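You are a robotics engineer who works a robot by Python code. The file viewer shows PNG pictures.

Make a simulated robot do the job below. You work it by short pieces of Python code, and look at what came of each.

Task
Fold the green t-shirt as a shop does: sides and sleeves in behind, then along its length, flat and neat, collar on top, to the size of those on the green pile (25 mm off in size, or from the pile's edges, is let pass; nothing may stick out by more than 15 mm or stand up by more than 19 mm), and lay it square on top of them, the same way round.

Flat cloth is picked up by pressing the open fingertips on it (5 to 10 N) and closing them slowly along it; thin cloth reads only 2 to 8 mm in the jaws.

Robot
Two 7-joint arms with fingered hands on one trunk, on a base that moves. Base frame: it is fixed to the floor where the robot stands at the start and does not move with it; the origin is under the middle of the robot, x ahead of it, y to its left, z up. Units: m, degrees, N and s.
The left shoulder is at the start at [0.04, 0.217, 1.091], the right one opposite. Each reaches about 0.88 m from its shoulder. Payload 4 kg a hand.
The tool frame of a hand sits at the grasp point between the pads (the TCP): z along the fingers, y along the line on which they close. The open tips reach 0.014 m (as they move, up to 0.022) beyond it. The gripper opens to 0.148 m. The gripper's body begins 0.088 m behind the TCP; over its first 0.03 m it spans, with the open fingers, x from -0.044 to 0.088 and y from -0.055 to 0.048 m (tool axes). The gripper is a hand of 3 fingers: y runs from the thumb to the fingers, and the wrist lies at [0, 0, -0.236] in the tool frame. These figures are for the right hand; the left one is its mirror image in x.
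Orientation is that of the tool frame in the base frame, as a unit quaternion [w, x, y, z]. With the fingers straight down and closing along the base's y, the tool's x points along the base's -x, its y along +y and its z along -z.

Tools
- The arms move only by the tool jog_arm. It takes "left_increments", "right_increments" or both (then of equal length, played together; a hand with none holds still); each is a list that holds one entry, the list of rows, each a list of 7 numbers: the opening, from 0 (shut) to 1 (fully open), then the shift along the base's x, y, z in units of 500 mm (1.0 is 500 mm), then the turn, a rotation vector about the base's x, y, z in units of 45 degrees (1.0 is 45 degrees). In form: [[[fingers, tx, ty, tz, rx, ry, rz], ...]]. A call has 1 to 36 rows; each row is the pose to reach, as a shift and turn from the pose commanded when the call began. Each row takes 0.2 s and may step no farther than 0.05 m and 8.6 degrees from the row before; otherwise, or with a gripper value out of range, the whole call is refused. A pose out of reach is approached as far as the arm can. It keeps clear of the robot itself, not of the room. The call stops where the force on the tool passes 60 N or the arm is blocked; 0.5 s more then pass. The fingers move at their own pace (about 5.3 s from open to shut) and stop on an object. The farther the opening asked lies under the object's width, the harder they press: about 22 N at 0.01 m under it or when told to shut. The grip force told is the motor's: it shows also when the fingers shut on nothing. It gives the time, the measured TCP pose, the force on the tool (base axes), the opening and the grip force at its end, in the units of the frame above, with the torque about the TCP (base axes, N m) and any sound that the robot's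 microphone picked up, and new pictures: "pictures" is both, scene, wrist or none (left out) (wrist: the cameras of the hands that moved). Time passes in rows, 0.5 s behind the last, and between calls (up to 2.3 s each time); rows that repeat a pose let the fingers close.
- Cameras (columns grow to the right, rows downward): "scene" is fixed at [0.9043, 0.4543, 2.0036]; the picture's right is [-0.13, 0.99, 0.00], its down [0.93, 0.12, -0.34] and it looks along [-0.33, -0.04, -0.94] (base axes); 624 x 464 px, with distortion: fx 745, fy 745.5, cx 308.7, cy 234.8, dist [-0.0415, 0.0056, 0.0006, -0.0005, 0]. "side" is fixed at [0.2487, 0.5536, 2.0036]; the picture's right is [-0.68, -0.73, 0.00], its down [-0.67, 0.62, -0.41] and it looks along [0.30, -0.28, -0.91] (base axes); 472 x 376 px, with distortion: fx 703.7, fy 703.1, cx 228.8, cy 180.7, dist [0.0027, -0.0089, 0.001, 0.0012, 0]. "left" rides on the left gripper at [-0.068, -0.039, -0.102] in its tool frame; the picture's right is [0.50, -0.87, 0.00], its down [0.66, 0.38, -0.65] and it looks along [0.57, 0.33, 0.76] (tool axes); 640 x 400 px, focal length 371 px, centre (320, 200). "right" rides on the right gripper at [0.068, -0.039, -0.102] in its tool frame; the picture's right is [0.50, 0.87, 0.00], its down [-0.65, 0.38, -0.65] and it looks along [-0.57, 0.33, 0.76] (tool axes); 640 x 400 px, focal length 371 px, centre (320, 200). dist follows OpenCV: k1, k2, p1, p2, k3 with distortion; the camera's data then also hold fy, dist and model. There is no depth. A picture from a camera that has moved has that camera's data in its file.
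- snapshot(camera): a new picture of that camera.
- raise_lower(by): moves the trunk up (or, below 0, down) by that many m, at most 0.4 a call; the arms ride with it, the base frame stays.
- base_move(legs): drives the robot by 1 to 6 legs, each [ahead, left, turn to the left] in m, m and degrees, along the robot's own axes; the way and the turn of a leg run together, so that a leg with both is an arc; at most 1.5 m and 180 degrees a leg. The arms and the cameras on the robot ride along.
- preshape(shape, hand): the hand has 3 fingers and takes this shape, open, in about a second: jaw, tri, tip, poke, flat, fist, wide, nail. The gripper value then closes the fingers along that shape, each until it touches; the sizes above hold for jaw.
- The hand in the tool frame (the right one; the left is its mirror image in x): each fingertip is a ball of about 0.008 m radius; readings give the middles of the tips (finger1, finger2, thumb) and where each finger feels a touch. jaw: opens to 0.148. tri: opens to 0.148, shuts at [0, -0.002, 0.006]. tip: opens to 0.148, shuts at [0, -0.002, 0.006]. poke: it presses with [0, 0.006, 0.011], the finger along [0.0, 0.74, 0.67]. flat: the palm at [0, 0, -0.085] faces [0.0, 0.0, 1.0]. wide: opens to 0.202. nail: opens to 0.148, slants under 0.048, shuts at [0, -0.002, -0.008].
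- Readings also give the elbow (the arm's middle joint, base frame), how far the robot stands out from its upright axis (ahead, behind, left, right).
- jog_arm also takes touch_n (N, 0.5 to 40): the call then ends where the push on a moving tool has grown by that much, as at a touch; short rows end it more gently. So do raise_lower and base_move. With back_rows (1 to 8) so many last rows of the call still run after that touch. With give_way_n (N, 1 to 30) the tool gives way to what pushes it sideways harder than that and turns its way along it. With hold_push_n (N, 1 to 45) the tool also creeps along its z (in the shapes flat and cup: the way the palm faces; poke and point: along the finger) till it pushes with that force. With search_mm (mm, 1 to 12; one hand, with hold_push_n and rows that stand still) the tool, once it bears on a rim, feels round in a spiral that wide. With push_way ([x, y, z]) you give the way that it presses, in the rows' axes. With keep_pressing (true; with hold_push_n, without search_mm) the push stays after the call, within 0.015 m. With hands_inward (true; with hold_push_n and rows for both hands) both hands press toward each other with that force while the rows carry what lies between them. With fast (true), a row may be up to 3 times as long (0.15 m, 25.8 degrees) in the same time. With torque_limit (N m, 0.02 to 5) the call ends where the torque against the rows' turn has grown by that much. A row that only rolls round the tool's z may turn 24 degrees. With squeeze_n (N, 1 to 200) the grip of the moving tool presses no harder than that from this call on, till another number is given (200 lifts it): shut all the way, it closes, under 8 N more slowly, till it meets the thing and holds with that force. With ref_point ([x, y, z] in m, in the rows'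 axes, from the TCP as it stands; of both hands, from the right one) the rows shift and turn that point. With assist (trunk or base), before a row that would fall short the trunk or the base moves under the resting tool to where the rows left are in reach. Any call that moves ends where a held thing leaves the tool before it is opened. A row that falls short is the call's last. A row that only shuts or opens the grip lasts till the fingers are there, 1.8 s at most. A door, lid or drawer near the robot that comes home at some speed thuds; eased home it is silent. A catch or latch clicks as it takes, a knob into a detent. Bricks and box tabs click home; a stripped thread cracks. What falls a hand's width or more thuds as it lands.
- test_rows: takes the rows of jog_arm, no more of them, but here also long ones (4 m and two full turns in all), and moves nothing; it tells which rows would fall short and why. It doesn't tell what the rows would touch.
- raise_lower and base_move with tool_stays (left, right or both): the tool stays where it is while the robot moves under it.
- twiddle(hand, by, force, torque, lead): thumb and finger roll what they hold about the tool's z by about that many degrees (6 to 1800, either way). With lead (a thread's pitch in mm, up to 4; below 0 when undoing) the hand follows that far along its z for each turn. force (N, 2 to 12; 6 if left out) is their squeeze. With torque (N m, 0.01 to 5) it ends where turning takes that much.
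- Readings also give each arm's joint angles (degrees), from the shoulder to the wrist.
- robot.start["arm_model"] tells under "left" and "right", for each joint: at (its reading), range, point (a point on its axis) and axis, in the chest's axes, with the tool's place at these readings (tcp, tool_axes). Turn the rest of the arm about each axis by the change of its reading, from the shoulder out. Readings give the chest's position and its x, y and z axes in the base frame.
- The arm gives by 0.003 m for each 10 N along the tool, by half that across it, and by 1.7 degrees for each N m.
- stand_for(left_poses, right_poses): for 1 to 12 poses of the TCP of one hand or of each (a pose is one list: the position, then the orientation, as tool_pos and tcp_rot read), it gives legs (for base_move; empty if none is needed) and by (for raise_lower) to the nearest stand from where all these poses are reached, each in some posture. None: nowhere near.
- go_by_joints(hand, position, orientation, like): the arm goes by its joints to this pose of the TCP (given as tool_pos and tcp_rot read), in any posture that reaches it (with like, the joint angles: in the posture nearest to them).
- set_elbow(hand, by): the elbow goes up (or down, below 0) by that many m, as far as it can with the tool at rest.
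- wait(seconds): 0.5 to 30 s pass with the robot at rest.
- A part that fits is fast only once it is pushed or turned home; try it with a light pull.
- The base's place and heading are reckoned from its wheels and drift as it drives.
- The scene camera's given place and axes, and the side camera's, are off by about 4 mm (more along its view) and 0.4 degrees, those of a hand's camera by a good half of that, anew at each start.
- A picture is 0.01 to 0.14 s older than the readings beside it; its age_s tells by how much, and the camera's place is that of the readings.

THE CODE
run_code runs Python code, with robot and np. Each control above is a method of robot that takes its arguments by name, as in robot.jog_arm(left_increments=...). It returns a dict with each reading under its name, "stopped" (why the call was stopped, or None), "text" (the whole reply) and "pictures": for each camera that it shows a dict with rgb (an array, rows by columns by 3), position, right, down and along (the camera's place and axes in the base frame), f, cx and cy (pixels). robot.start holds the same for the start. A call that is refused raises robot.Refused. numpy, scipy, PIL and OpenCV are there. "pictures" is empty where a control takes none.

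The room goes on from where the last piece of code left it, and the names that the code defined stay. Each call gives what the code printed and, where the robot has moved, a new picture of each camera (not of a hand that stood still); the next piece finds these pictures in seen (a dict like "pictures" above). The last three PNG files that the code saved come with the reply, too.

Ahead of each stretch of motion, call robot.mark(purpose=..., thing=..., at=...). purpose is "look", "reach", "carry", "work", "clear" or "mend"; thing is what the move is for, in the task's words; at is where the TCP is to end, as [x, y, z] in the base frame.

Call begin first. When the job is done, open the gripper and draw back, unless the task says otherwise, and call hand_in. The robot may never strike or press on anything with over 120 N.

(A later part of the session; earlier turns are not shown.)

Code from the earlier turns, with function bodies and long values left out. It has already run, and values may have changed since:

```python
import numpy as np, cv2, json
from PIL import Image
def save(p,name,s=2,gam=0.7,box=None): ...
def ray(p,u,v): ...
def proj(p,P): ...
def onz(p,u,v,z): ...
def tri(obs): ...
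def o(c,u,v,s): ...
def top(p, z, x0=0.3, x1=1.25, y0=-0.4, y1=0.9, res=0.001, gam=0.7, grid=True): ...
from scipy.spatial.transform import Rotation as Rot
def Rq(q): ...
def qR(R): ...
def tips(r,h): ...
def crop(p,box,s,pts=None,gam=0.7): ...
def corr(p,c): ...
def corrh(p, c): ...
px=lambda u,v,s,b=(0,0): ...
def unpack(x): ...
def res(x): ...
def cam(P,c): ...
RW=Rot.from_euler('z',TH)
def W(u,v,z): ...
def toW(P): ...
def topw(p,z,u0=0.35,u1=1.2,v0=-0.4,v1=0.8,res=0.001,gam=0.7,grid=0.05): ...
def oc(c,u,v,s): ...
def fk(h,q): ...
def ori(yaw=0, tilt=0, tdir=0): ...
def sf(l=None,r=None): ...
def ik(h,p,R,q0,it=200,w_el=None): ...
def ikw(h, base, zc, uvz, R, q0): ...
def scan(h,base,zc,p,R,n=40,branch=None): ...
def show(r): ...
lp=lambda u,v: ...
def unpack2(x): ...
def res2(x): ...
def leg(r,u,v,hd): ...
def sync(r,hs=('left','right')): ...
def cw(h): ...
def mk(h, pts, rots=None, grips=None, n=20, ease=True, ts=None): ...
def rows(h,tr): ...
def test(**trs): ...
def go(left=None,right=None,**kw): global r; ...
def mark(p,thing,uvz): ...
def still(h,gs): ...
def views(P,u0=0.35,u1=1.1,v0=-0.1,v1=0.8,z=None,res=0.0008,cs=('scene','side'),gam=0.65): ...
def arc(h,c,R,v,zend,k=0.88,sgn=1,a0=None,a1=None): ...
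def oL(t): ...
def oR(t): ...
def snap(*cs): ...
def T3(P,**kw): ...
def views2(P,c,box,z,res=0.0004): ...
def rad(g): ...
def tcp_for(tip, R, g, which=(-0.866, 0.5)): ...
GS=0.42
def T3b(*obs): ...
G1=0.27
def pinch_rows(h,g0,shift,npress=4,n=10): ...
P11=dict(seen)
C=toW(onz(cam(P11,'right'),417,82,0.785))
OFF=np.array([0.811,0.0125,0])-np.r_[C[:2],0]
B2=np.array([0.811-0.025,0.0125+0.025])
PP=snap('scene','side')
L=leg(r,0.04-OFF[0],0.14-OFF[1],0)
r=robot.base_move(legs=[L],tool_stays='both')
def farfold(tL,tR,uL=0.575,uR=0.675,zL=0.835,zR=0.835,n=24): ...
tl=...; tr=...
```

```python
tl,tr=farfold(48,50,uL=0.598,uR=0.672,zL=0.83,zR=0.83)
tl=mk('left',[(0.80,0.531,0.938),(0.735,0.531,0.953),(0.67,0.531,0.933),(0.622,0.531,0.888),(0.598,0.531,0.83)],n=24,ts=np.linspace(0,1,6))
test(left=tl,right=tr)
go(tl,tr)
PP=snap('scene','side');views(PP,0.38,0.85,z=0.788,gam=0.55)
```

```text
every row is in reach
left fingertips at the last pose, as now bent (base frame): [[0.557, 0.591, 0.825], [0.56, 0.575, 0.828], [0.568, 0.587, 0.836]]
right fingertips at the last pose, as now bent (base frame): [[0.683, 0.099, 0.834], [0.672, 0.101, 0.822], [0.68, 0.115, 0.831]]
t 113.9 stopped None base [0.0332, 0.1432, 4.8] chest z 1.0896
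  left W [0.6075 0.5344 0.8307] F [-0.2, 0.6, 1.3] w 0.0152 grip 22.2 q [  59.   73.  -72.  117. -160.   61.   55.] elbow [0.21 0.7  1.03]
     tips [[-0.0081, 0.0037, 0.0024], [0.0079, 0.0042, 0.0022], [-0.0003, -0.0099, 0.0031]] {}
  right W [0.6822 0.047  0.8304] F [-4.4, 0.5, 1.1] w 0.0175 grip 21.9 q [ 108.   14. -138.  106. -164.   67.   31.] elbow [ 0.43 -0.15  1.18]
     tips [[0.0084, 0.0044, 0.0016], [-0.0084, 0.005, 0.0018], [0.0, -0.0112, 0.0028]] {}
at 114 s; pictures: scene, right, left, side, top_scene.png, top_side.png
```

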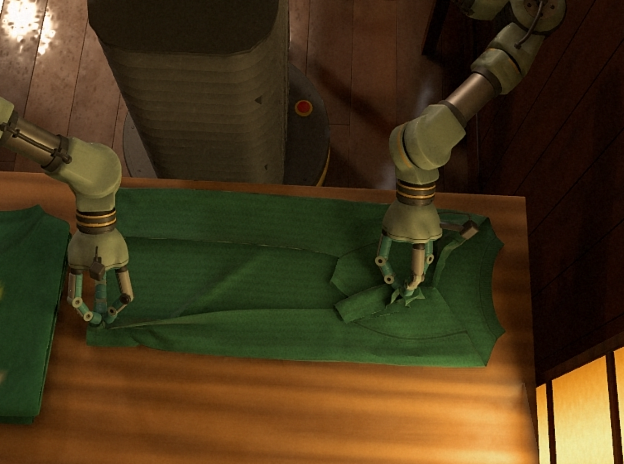

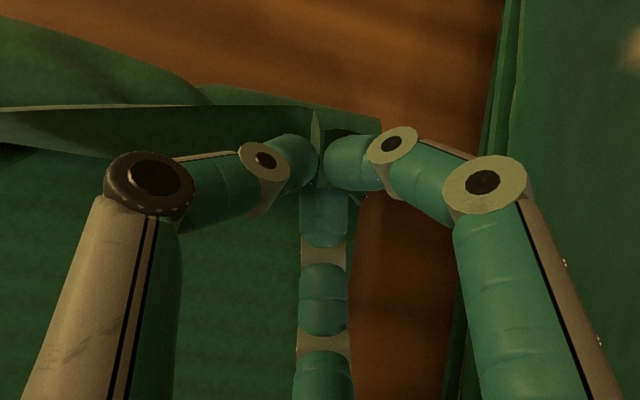

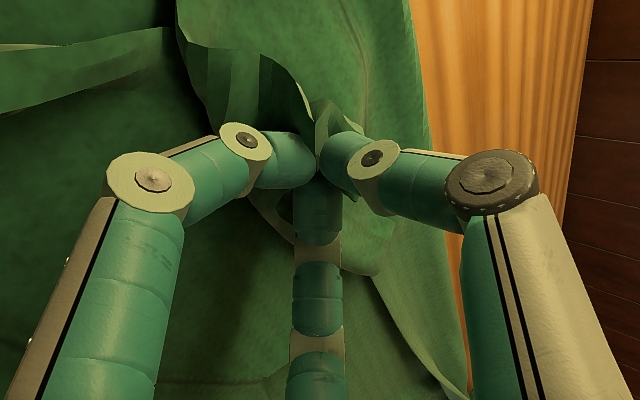

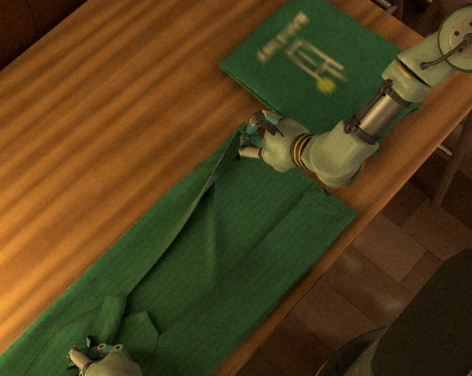

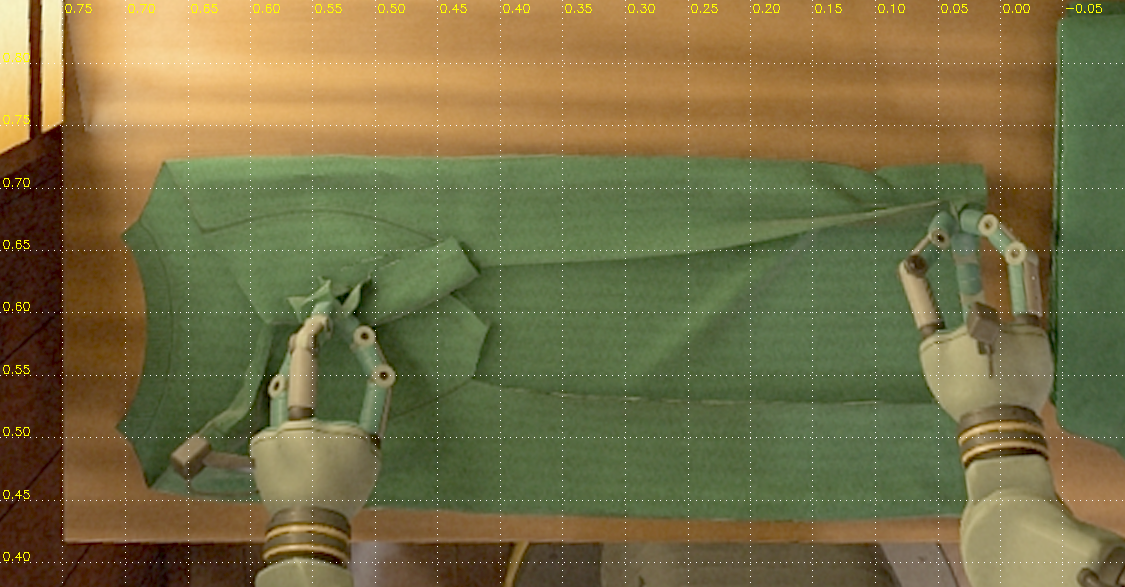

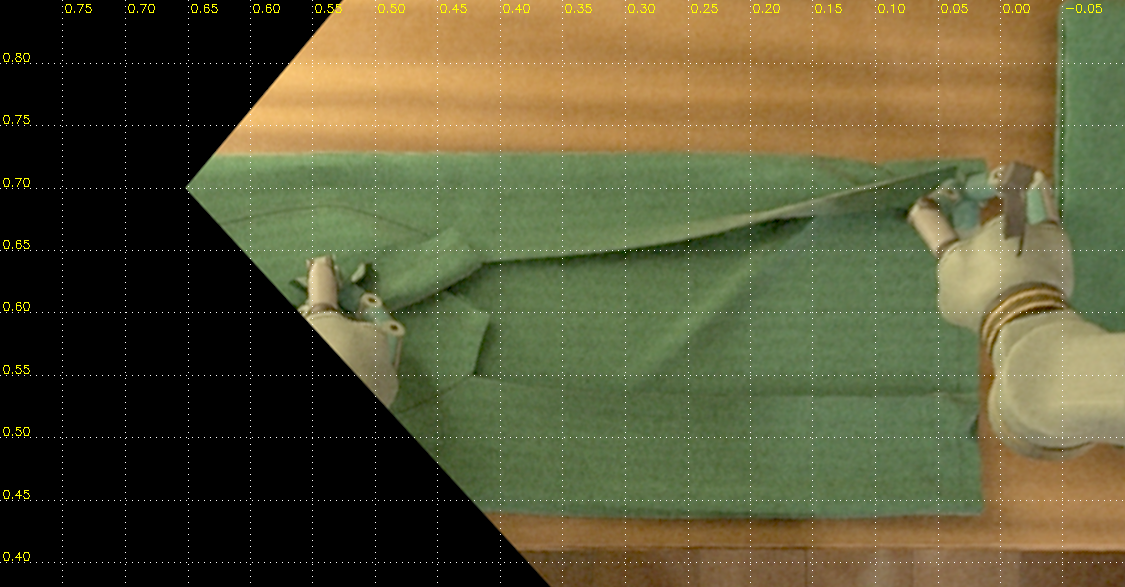

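```python
ts=np.array([0,4,9,17,22])/22
tl=mk('left',[(0.588,0.531,0.826),(0.583,0.531,0.824),(0.50,0.531,0.813),(0.49,0.53,0.90)],[ori(102,44,0),ori(102,38,0),ori(102,0,0),ori(102,0,0)],[0,0.22,0.24,0.3],n=22,ts=ts,ease=False)
tr=mk('right',[(0.649,0.043,0.824),(0.643,0.043,0.822),(0.592,0.042,0.813),(0.585,0.04,0.90)],[ori(165,42,0),ori(165,34,0),ori(165,0,0),ori(165,0,0)],[0,0.22,0.24,0.3],n=22,ts=ts,ease=False)
test(left=tl,right=tr)
mark('clear','far side of the green t-shirt',tl[-1][0])
go(tl,tr)
PP=snap('scene','side');views(PP,0.38,0.85,z=0.79,gam=0.55)
```

```text
every row is in reach
left fingertips at the last pose, as now bent (base frame): [[0.446, 0.58, 0.899], [0.451, 0.565, 0.899], [0.462, 0.577, 0.898]]
right fingertips at the last pose, as now bent (base frame): [[0.597, 0.088, 0.898], [0.581, 0.09, 0.898], [0.592, 0.105, 0.897]]
t 119.6 stopped None base [0.0332, 0.1432, 4.8] chest z 1.0886
  left W [0.4991 0.5337 0.9005] F [0.1, 0.2, -0.2] w 0.0445 grip 0.0 q [  93.   66.  -84.  105. -128.  120.   10.] elbow [0.26 0.68 1.1 ]
     tips [[-0.026, 0.0153, 0.0059], [0.0266, 0.0153, 0.0059], [-0.0001, -0.0298, 0.0058]] {}
  right W [0.5954 0.044  0.9008] F [-0.1, 0.1, -0.3] w 0.0441 grip 0.0 q [ 114.   18. -121.   85.  -88.   83.  -43.] elbow [ 0.42 -0.16  1.22]
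     tips [[0.0264, 0.015, 0.0055], [-0.0263, 0.015, 0.0065], [0.0, -0.0302, 0.0071]] {}
at 120 s; pictures: scene, right, left, side, top_scene.png, top_side.png
```

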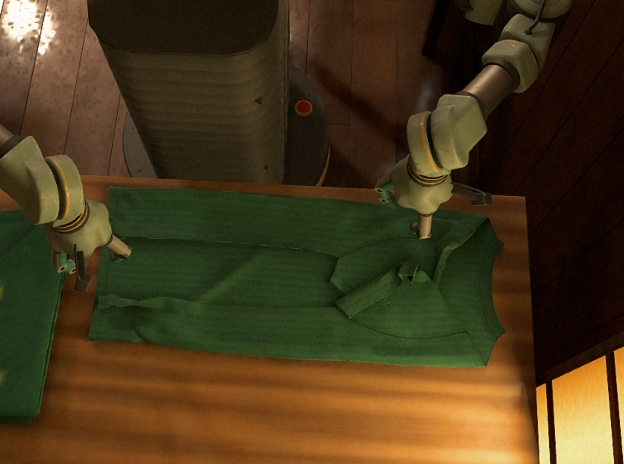

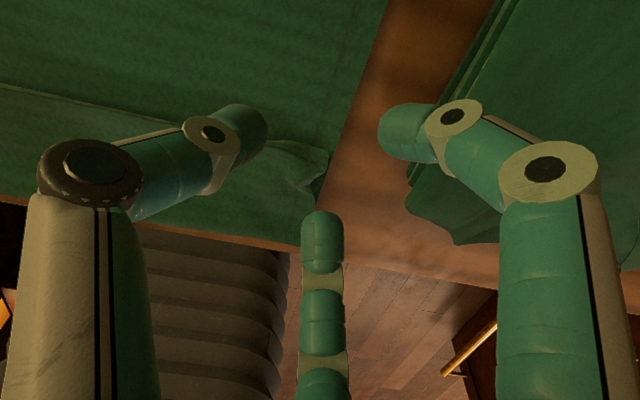

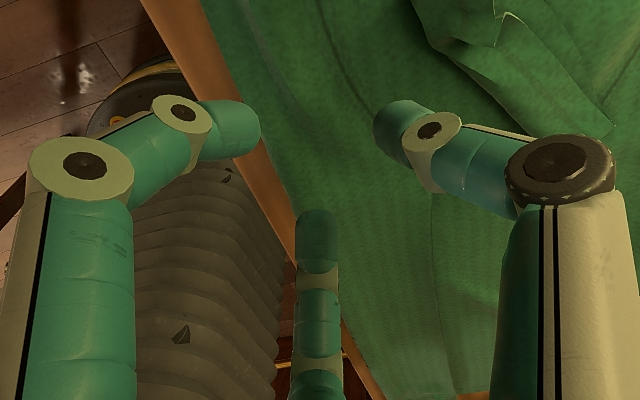

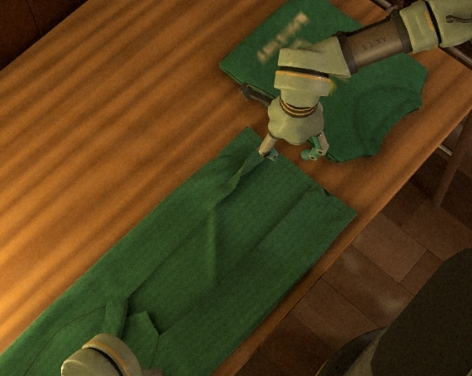

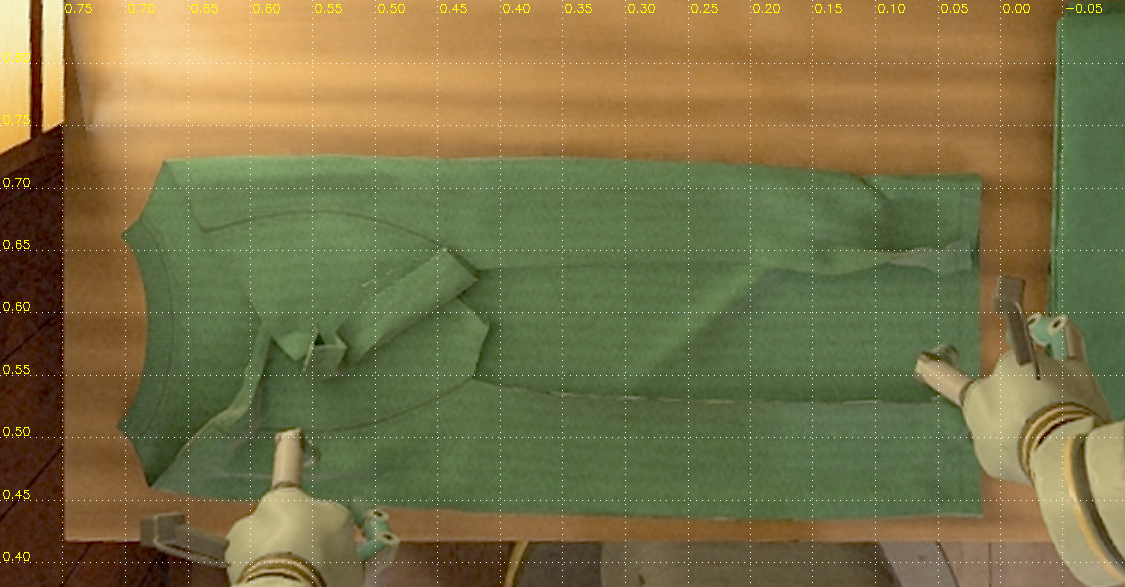

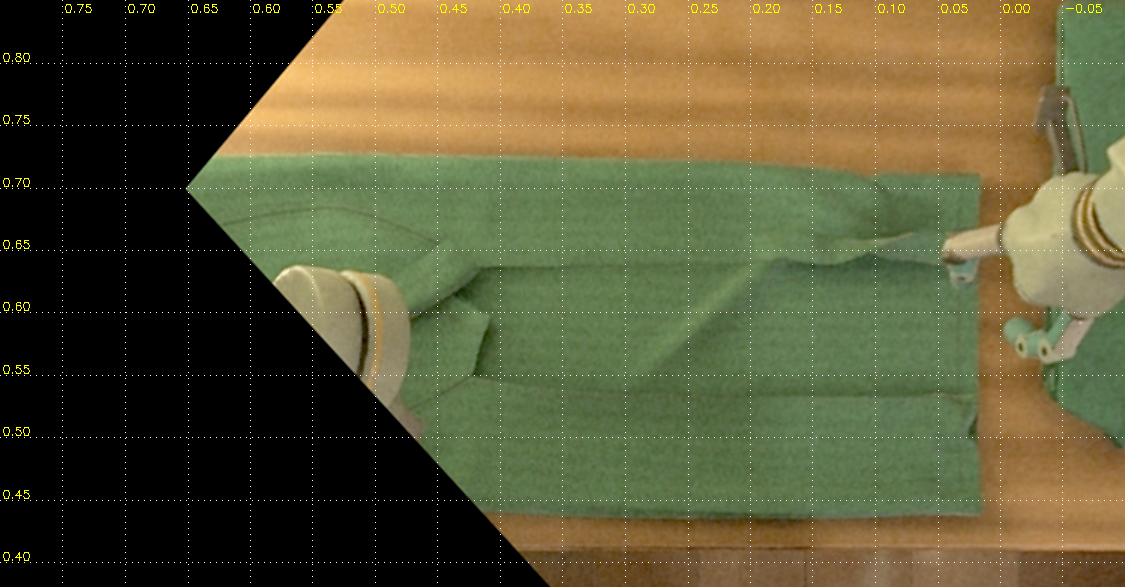

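```python
P12=dict(seen)
Image.fromarray(topw(cam(P12,'scene'),0.797,0.44,0.74,0.38,0.72,0.0003,0.5,0.02)).save('a.png')
Image.fromarray(np.hstack([topw(cam(P12,c),0.795,0.50,0.74,0.0,0.26,0.0004,0.5,0.02) for c in('scene','side')])).save('b.png')
Image.fromarray(crop(P12['left'],(340,0,640,200),4,gam=0.55)).save('c.png')
```

```text
at 120 s; pictures: a.png, b.png, c.png
```

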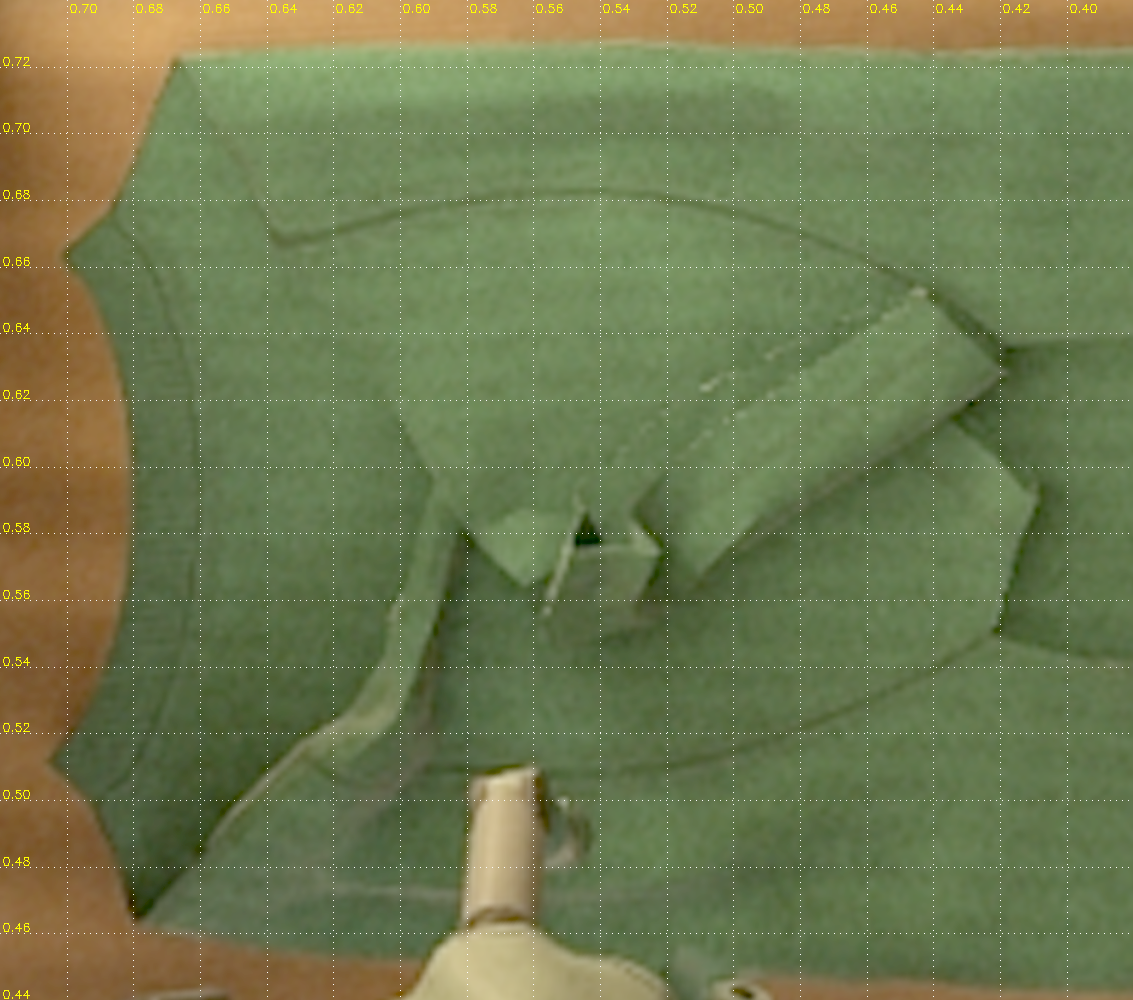

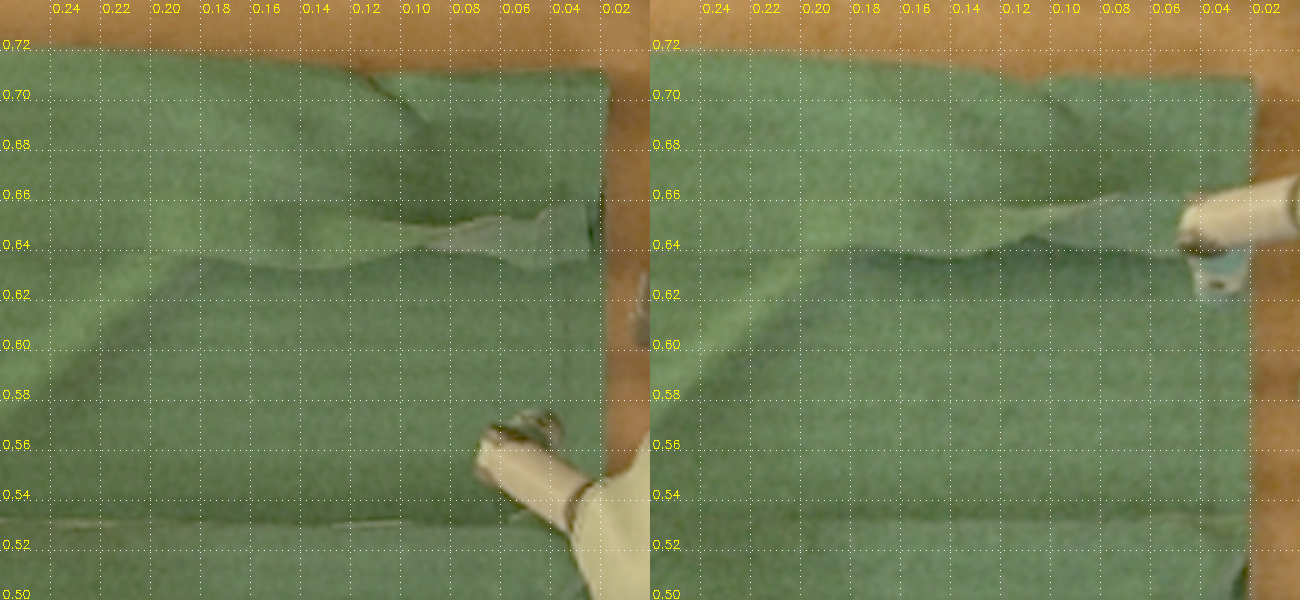

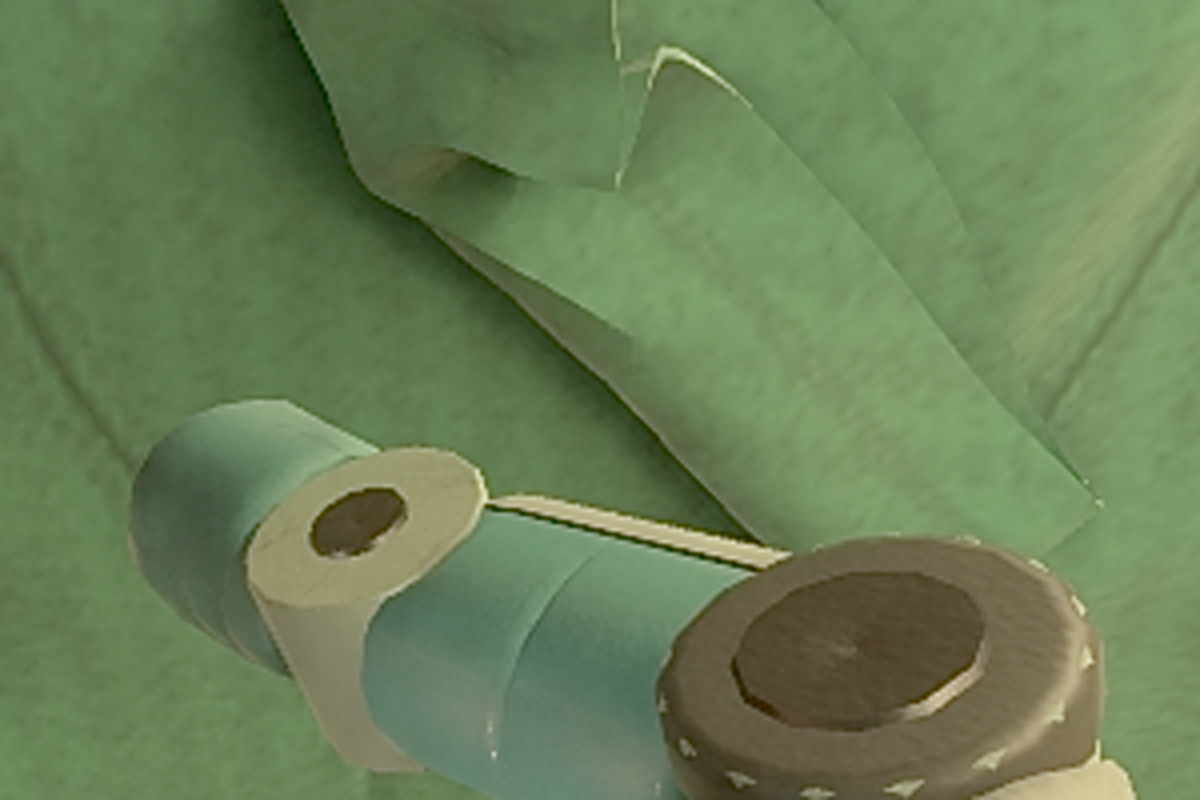

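```python
OFF=np.array([-0.0095,-0.003,0])
print('check drift',toW(onz(cam(P12,'right'),499,257,0.782)),toW(onz(cam(P12,'right'),140,222,0.782)),toW(onz(cam(P12,'right'),387,0,0.785)))
RL=ori(130,28,100);wh=(0.866,0.5)
wp=[(0.60,0.548,0.85),(0.64,0.549,0.815),(0.618,0.548,0.7945),(0.56,0.545,0.793),(0.495,0.538,0.7935),(0.49,0.545,0.815),(0.524,0.57,0.81),(0.528,0.582,0.7915),(0.528,0.642,0.790),(0.528,0.645,0.83)]
ts=np.array([0,5,8,11,16,22,24,26,28,33,36])/36
tl=mk('left',[tcp_for(p,RL,GS,wh) for p in wp],[ori(124,20,100)]+[RL]*9,[GS]*10,n=36,ts=ts,ease=False)
test(left=tl)
for p in (wp[1],wp[4],wp[-1]):
    q,e,el=ikw('left',(0.035,0.135,0),1.09,tcp_for(p,RL,GS,wh),RL,r['left_joint angles']);print(q.round(),round(e,4),el)
```

```text
check drift [ 0.4655 -0.1573  0.782 ] [0.4252 0.1568 0.782 ] [0.6363 0.0204 0.785 ]
every row is in reach
left fingertips at the last pose, as now bent (base frame): [[0.442, 0.73, 0.864], [0.477, 0.698, 0.843], [0.492, 0.743, 0.864]]
[  90.   37.  -98.   60. -151.  121.   20.] 0.0 [0.3869 0.5477 1.0869]
[  88.   57.  -99.  104. -156.  131.   39.] 0.0 [0.3011 0.6409 1.0815]
[  93.   62.  -98.   87. -155.  125.   20.] 0.0 [0.2785 0.657  1.0971]
at 120 s; pictures: scene, side
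```

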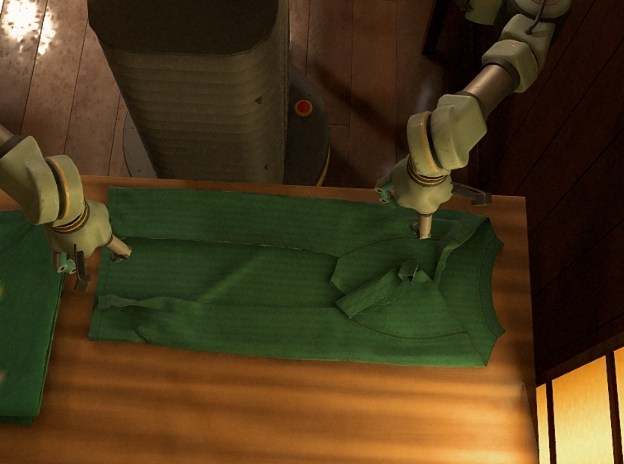

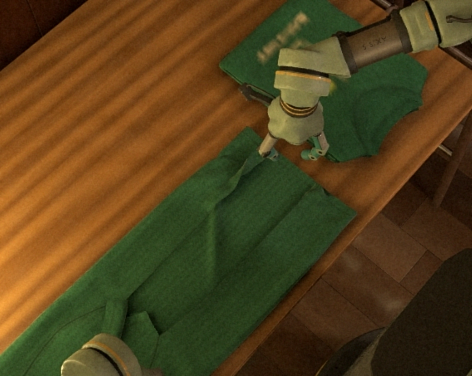

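```python
OFF=np.array([-0.0105,-0.003,0])
ts=np.array([0,5,8,11,16,22,25])/25
tl=mk('left',[tcp_for(p,RL,GS,wh) for p in wp[:5]+[(0.495,0.55,0.825)]],[ori(124,20,100)]+[RL]*5,[GS]*6,n=26,ts=ts,ease=False)
mark('work','smooth the far sleeve of the green t-shirt',tl[-1][0])
go(tl,None)
PP=snap('scene','side')
Image.fromarray(topw(cam(PP,'scene'),0.795,0.42,0.76,0.34,0.72,0.0003,0.5,0.02)).save('a.png')
```

```text
t 125.6 stopped None base [0.0332, 0.1432, 4.8] chest z 1.0886
  left W [0.4984 0.584  0.8575] F [0.4, 0.1, -1.3] w 0.0616 grip 0.2 q [ 101.   58. -109.  106. -149.  129.   40.] elbow [0.31 0.65 1.12]
     tips [[-0.034, 0.019, 0.006], [0.0342, 0.019, 0.0056], [0.0006, -0.0382, 0.0061]] {}
  right W [0.5958 0.0435 0.9002] F [0.0, -0.3, 0.3] w 0.0441 grip 0.1 q [ 114.   18. -121.   85.  -88.   83.  -43.] elbow [ 0.42 -0.16  1.22]
     tips [[0.0264, 0.015, 0.0055], [-0.0263, 0.015, 0.0065], [0.0, -0.0302, 0.0071]] {}
at 126 s; pictures: scene, left, side, a.png
```

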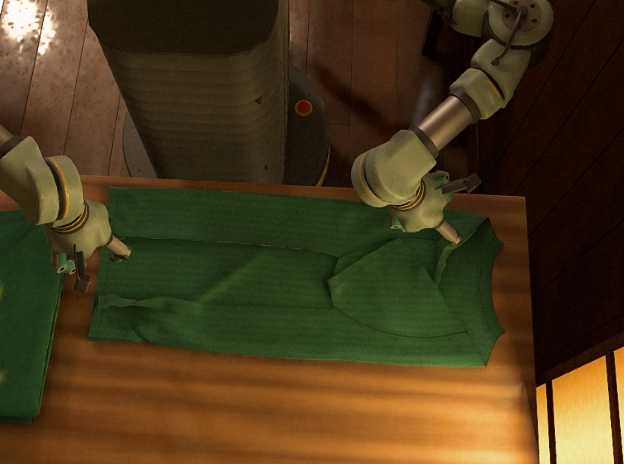

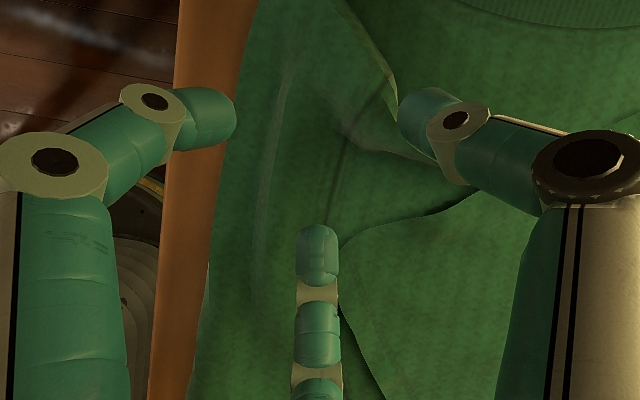

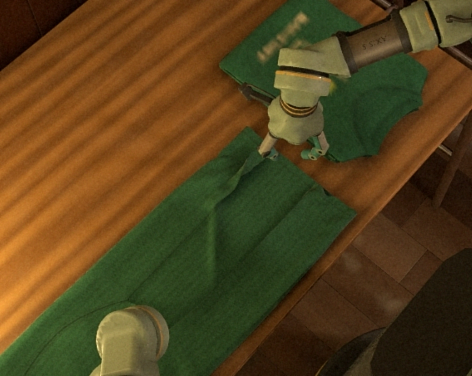

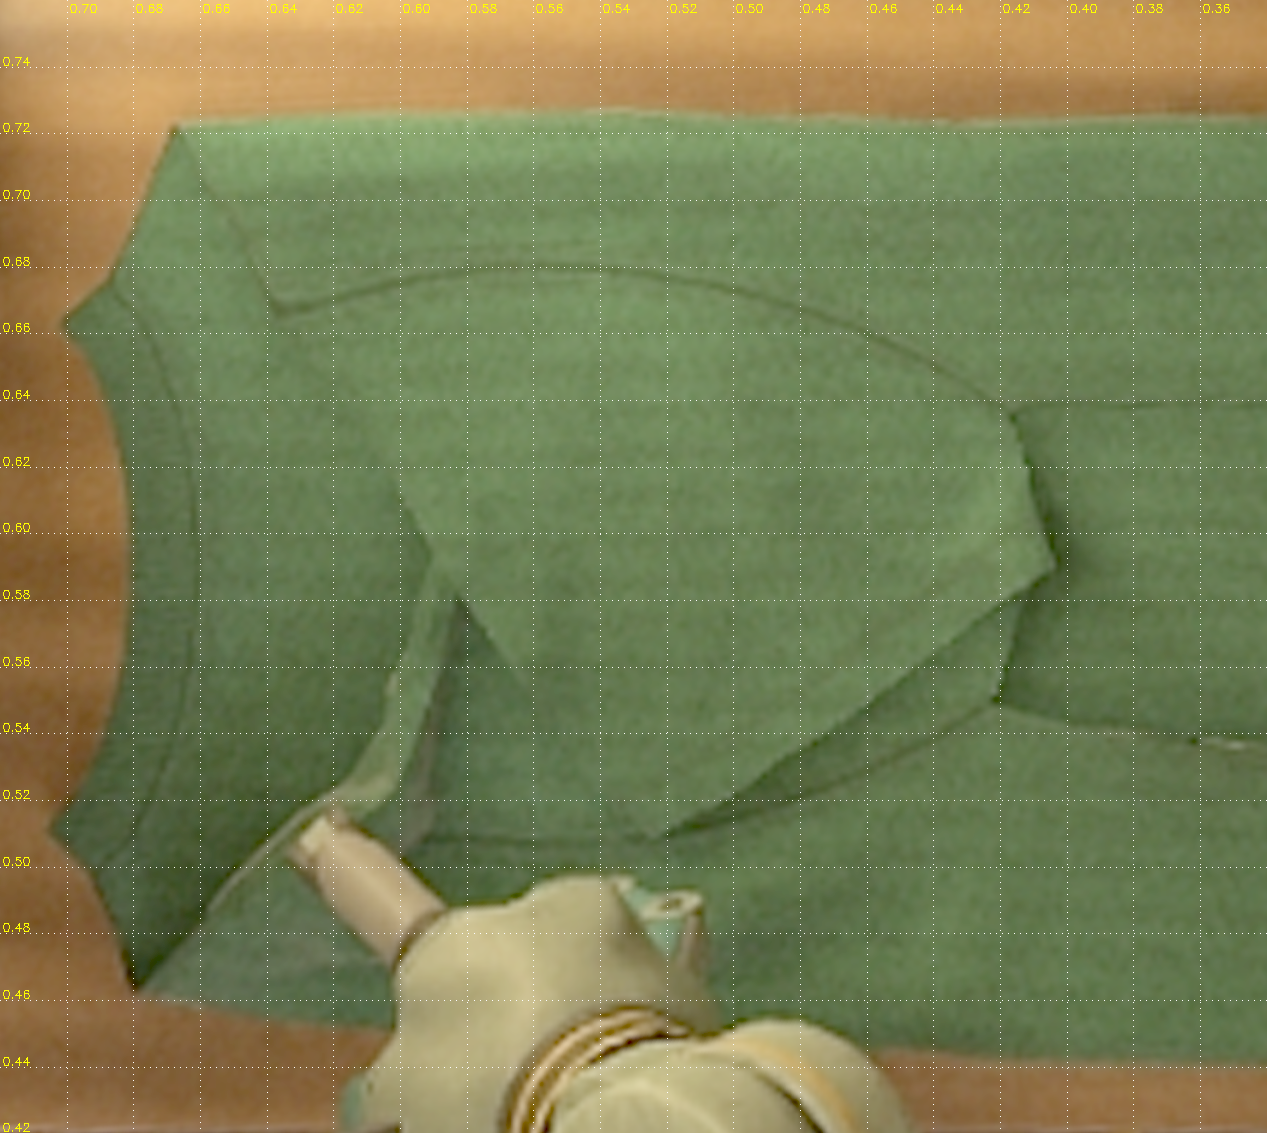

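```python
wp=[(0.526,0.568,0.805),(0.53,0.58,0.7915),(0.528,0.615,0.79),(0.522,0.65,0.79),(0.52,0.65,0.82)]
ts=np.array([0,3,6,10,14,16,23])/23
tl=mk('left',[tcp_for(p,RL,GS,wh) for p in wp]+[(0.47,0.56,0.93)],[RL]*5+[ori(130,10,100)],[GS]*6,n=23,ts=ts,ease=False)
test(left=tl)
mark('work','smooth the near shoulder of the green t-shirt',tl[15][0])
go(tl,None)
PP=snap('scene','side')
Image.fromarray(topw(cam(PP,'scene'),0.795,0.42,0.76,0.34,0.72,0.0003,0.5,0.02)).save('a.png')
```

```text
every row is in reach
left fingertips at the last pose, as now bent (base frame): [[0.392, 0.612, 0.928], [0.44, 0.565, 0.918], [0.457, 0.629, 0.928]]
t 130.6 stopped None base [0.0332, 0.1432, 4.8] chest z 1.0887
  left W [0.479  0.5625 0.9312] F [0.7, 0.2, 0.2] w 0.0616 grip 0.0 q [ 107.   67.  -98.  108. -135.  129.   34.] elbow [0.25 0.68 1.14]
     tips [[-0.034, 0.019, 0.006], [0.0342, 0.019, 0.0056], [0.0006, -0.0382, 0.0061]] {}
  right W [0.5956 0.0432 0.9002] F [0.1, -0.2, 0.6] w 0.0441 grip 0.1 q [ 114.   18. -121.   85.  -88.   83.  -43.] elbow [ 0.42 -0.16  1.22]
     tips [[0.0264, 0.015, 0.0055], [-0.0263, 0.015, 0.0065], [0.0, -0.0302, 0.0071]] {}
at 131 s; pictures: scene, left, side, a.png
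```

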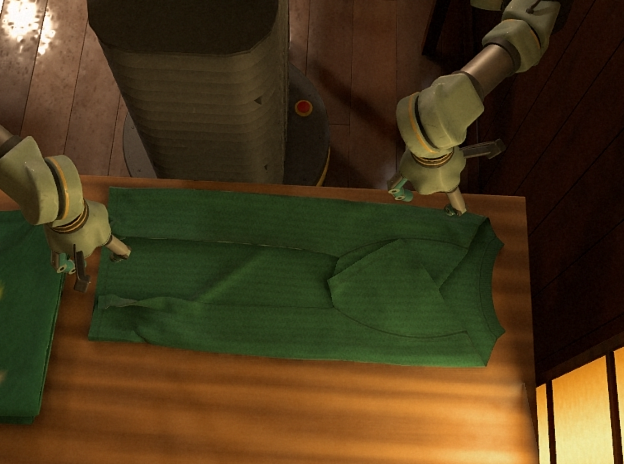

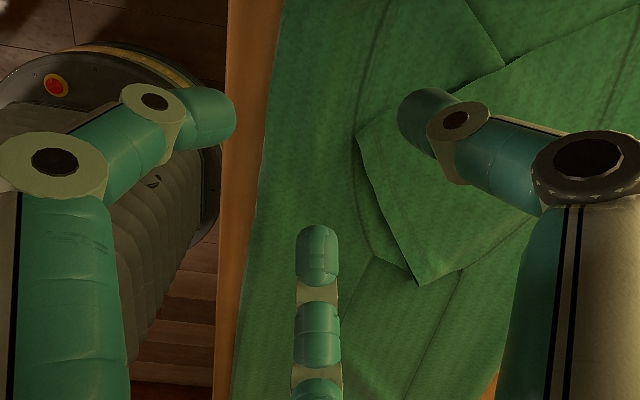

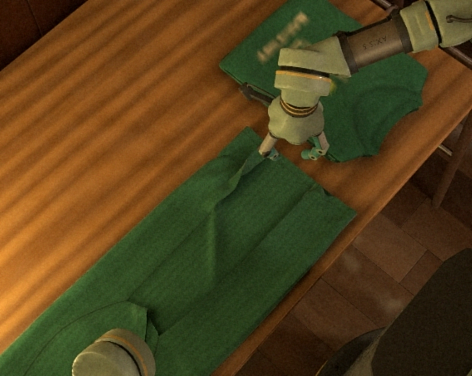

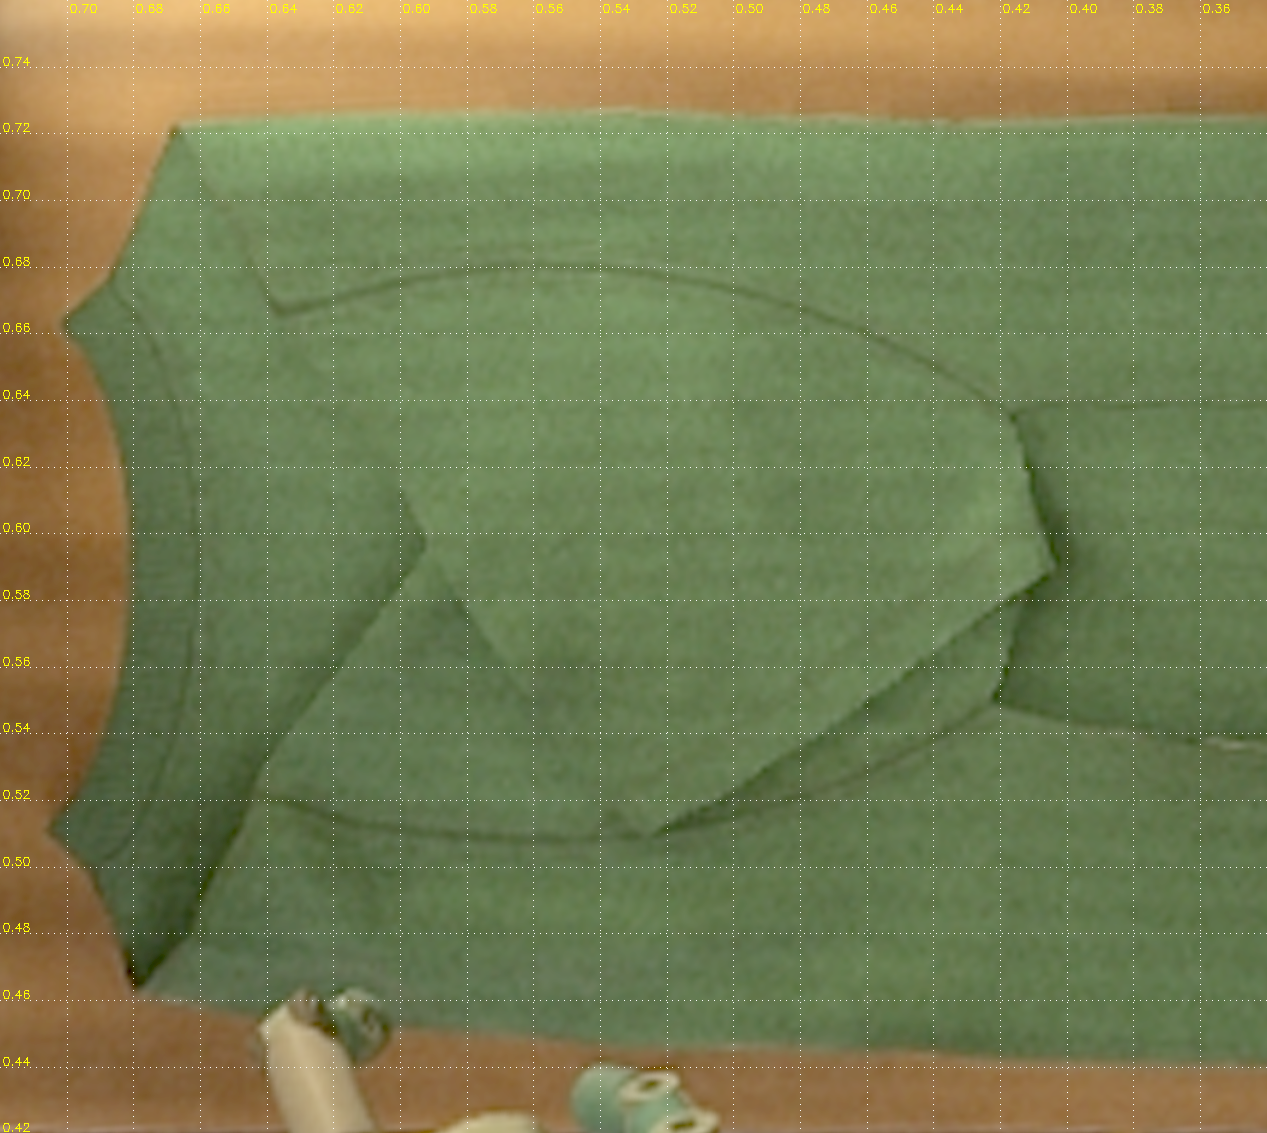

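```python
def armpts(h,base,zc,q):
    Rb=RW*Rot.from_euler('z',base[2],degrees=True);ob=W(base[0],base[1],zc)+Rb.apply([0.008,0,0])
    t,Rm,pts,_=fk(h,q);P=np.array([pts[1],pts[3],pts[5],t-0.06*Rm[:,2]])
    return toW(Rb.apply(P)+ob),P+[0,0,zc]
def dense(P): return np.vstack([np.linspace(P[i],P[i+1],10) for i in range(len(P)-1)])
def evalpose(base,pl,Rl_,pr,Rr_,ql,qr,zc=1.09):
    ql,el,_=ikw('left',base,zc,pl,Rl_,ql);qr,er,_=ikw('right',base,zc,pr,Rr_,qr)
    a,ab=armpts('left',base,zc,ql);b,bb=armpts('right',base,zc,qr)
    d=np.linalg.norm(dense(a)[:,None]-dense(b)[None],axis=2).min()
    def col(P):
        X=dense(P)[10:];dx=np.maximum(abs(X[:,0])-0.14,0);dy=np.maximum(abs(X[:,1])-0.07,0)
        dh=np.maximum(np.hypot(dx,dy)-0.08,0);return np.hypot(dh,np.maximum(X[:,2]-0.97,0)).min()
    return ql,qr,'err %.3f %.3f arms %.3f column %.3f %.3f Lelbow v %.2f'%(el,er,d,col(ab),col(bb),a[1,1])
path=[(0.04,0.795),(0.075,0.90),(0.16,1.0),(0.26,1.055),(0.345,1.07),(0.43,1.055),(0.51,0.995),(0.565,0.91),(0.60,0.83)]
for base in[(0.13,0.05,10),(0.14,0.12,20),(0.15,0.2,30),(0.16,0.22,45)]:
    print(base);ql=[90,50,-90,100,-125,105,80];qr=[90,40,-90,90,-125,105,0]
    for v,z in path:
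        ql,qr,s=evalpose(base,(0.485,v,z),ori(120),(0.665,v,z),ori(120),ql,qr);print('  ',v,z,s,ql.round(),qr.round())
```

```text
(0.13, 0.05, 10)
   0.04 0.795 err 0.000 0.000 arms 0.169 column 0.120 0.272 Lelbow v 0.32 [  83.    2.  -95.  110. -132.  106.   95.] [  83.   25.  -91.   91. -129.  104.   13.]
   0.075 0.9 err 0.000 0.000 arms 0.170 column 0.126 0.298 Lelbow v 0.35 [  94.    8.  -86.  115. -121.  113.   90.] [  94.   20.  -89.   87. -123.  113.   10.]
   0.16 1.0 err 0.000 0.000 arms 0.166 column 0.167 0.302 Lelbow v 0.43 [ 105.   22.  -80.  117. -111.  120.   77.] [ 105.    4.  -89.   66. -118.  121.    1.]
   0.26 1.055 err 0.000 0.003 arms 0.131 column 0.223 0.265 Lelbow v 0.51 [ 114.   37.  -82.  115. -107.  126.   58.] [ 111.  -23.  -90.   18. -125.  133.  -26.]
   0.345 1.07 err 0.000 0.057 arms 0.151 column 0.271 0.269 Lelbow v 0.56 [ 120.   48.  -89.  112. -109.  130.   40.] [ 111.  -23.  -87.   27. -118.  122.   -9.]
   0.43 1.055 err 0.000 0.111 arms 0.165 column 0.316 0.266 Lelbow v 0.59 [ 123.   57.  -97.  108. -114.  132.   24.] [ 111.  -23.  -94.   34. -102.  104.    6.]
   0.51 0.995 err 0.000 0.160 arms 0.194 column 0.357 0.241 Lelbow v 0.61 [ 119.   66. -103.  104. -119.  126.   14.] [ 105.  -23.  -94.   40. -102.   90.   19.]
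   0.565 0.91 err 0.000 0.197 arms 0.222 column 0.395 0.195 Lelbow v 0.63 [ 109.   72. -105.  101. -120.  113.   12.] [  92.  -23.  -86.   43. -118.   85.   26.]
   0.6 0.83 err 0.000 0.224 arms 0.240 column 0.413 0.165 Lelbow v 0.63 [  98.   73. -106.   95. -118.   99.   12.] [  84.  -23.  -89.   44. -120.   77.   29.]
(0.14, 0.12, 20)
   0.04 0.795 err 0.000 0.000 arms 0.173 column 0.113 0.288 Lelbow v 0.32 [  83.  -18.  -96.   95. -130.  105.   90.] [  82.   50.  -90.  109. -129.  104.   17.]
   0.075 0.9 err 0.000 0.000 arms 0.175 column 0.104 0.283 Lelbow v 0.35 [  94.  -13.  -86.  101. -122.  113.   86.] [  94.   45.  -88.  107. -124.  115.   14.]
   0.16 1.0 err 0.000 0.000 arms 0.176 column 0.142 0.300 Lelbow v 0.43 [ 105.    1.  -78.  106. -113.  120.   77.] [ 105.   30.  -87.   93. -119.  124.   11.]
   0.26 1.055 err 0.000 0.000 arms 0.173 column 0.204 0.339 Lelbow v 0.52 [ 111.   16.  -78.  108. -108.  125.   63.] [ 111.   12.  -89.   70. -117.  128.    4.]
   0.345 1.07 err 0.000 0.000 arms 0.162 column 0.237 0.308 Lelbow v 0.58 [ 114.   28.  -81.  107. -108.  127.   49.] [ 113.   -5.  -93.   43. -117.  130.   -7.]
   0.43 1.055 err 0.000 0.041 arms 0.161 column 0.264 0.275 Lelbow v 0.62 [ 115.   39.  -87.  107. -110.  127.   36.] [ 114.  -21. -120.   17.  -87.  121.  -14.]
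   0.51 0.995 err 0.000 0.116 arms 0.222 column 0.290 0.255 Lelbow v 0.66 [ 110.   48.  -93.  107. -115.  122.   27.] [ 110.  -21. -129.   16.  -72.  106.   -2.]
   0.565 0.91 err 0.000 0.172 arms 0.263 column 0.321 0.223 Lelbow v 0.68 [ 101.   54.  -96.  105. -119.  112.   24.] [ 102.  -22. -135.   16.  -65.   94.    6.]
   0.6 0.83 err 0.000 0.211 arms 0.291 column 0.350 0.194 Lelbow v 0.69 [  91.   57.  -97.  101. -122.  102.   23.] [  94.  -22. -140.   16.  -61.   84.   12.]
(0.15, 0.2, 30)
   0.04 0.795 err 0.083 0.000 arms 0.206 column 0.079 0.312 Lelbow v 0.41 [  72.  -23.  -91.   95. -139.  107.   87.] [  80.   78.  -91.  122. -128.   99.   14.]
   0.075 0.9 err 0.059 0.000 arms 0.187 column 0.113 0.298 Lelbow v 0.42 [ 100.  -23.  -88.   95. -111.   97.   93.] [  94.   72.  -86.  122. -125.  119.   10.]
   0.16 1.0 err 0.000 0.000 arms 0.179 column 0.134 0.290 Lelbow v 0.43 [ 114.  -19.  -82.   91. -102.  108.   77.] [ 106.   56.  -83.  112. -123.  132.   10.]
   0.26 1.055 err 0.000 0.000 arms 0.180 column 0.175 0.311 Lelbow v 0.52 [118.  -4. -81.  97. -99. 113.  67.] [ 110.   39.  -84.   97. -122.  136.   11.]
   0.345 1.07 err 0.000 0.000 arms 0.179 column 0.209 0.336 Lelbow v 0.58 [119.   8. -84. 100. -98. 115.  57.] [ 111.   25.  -85.   82. -123.  135.    9.]
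   0.43 1.055 err 0.000 0.000 arms 0.177 column 0.229 0.332 Lelbow v 0.64 [ 117.   19.  -88.  103. -100.  115.   47.] [ 109.   12.  -86.   65. -124.  132.    7.]
   0.51 0.995 err 0.000 0.000 arms 0.171 column 0.235 0.279 Lelbow v 0.69 [ 112.   29.  -94.  106. -105.  111.   41.] [ 103.   -3.  -88.   44. -126.  126.    4.]
   0.565 0.91 err 0.000 0.003 arms 0.151 column 0.254 0.213 Lelbow v 0.72 [ 104.   35.  -99.  107. -112.  103.   38.] [  96.  -19.  -96.   14. -119.  114.   -5.]
   0.6 0.83 err 0.000 0.032 arms 0.167 column 0.279 0.185 Lelbow v 0.73 [  95.   38. -103.  104. -117.   96.   37.] [  89.  -20. -108.   14. -104.  100.    3.]
(0.16, 0.22, 45)
   0.04 0.795 err 0.157 0.000 arms 0.185 column 0.014 0.342 Lelbow v 0.47 [  56.  -23.  -92.  104. -150.  110.   79.] [  77.  105.  -94.  131. -125.   90.   15.]
   0.075 0.9 err 0.135 0.000 arms 0.165 column 0.094 0.324 Lelbow v 0.50 [ 104.  -23.  -87.  104. -104.   82.   94.] [  81.  101.  -73.  132. -122.  118.    8.]
   0.16 1.0 err 0.050 0.000 arms 0.151 column 0.139 0.303 Lelbow v 0.46 [129. -23. -87.  94. -79.  82.  77.] [  92.   79.  -61.  125. -135.  154.    0.]
   0.26 1.055 err 0.000 0.000 arms 0.180 column 0.171 0.308 Lelbow v 0.48 [133. -18. -90.  88. -77.  95.  58.] [ 104.   60.  -68.  113. -143.  164.    0.]
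   0.345 1.07 err 0.000 0.000 arms 0.180 column 0.191 0.321 Lelbow v 0.54 [131.  -8. -94.  91. -78.  98.  49.] [ 104.   47.  -70.  101. -146.  163.    3.]
   0.43 1.055 err 0.000 0.000 arms 0.180 column 0.209 0.336 Lelbow v 0.59 [ 128.    1. -100.   93.  -81.   98.   41.] [ 101.   35.  -70.   89. -149.  158.    4.]
   0.51 0.995 err 0.000 0.000 arms 0.180 column 0.224 0.319 Lelbow v 0.64 [ 122.    8. -106.   96.  -87.   92.   37.] [  93.   24.  -68.   78. -155.  150.    7.]
   0.565 0.91 err 0.000 0.000 arms 0.180 column 0.246 0.272 Lelbow v 0.68 [ 113.   12. -113.   96.  -93.   85.   36.] [  83.   16.  -65.   67. -159.  140.    9.]
   0.6 0.83 err 0.000 0.000 arms 0.178 column 0.270 0.234 Lelbow v 0.70 [ 105.   14. -117.   93.  -98.   78.   36.] [  76.    9.  -62.   56. -163.  129.   10.]
at 131 s; pictures: none, as the robot has not moved
```

```python
mark('reach','hem of the green t-shirt',(0.675,0.04,0.80))
L=leg(r,0.138-OFF[0],0.10-OFF[1],17);print(L)
r=robot.base_move(legs=[L]);show(r);sync(r);print(toW(np.r_[r['robot x, y, heading'][:2],0]))
```

```text
[0.09710610631272275, -0.05189468817486083, 17.05]
t 132.7 stopped None base [0.1454, 0.1174, 22.1] chest z 1.0887
  left W [0.4411 0.6343 0.931 ] F [-0.1, 0.3, -0.2] w 0.0616 grip 0.1 q [ 107.   66.  -98.  108. -134.  130.   34.] elbow [0.19 0.68 1.14]
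     tips [[-0.034, 0.019, 0.006], [0.0342, 0.019, 0.0056], [0.0006, -0.0382, 0.0061]] {}
  right W [0.7064 0.1726 0.9005] F [0.4, -0.1, 0.2] w 0.0441 grip 0.1 q [ 114.   18. -121.   84.  -88.   83.  -44.] elbow [ 0.6  -0.08  1.22]
     tips [[0.0264, 0.015, 0.0055], [-0.0263, 0.015, 0.0065], [0.0, -0.0302, 0.0071]] {}
[0.1548 0.1047 0.    ]
at 133 s; pictures: scene, right, left, side
```

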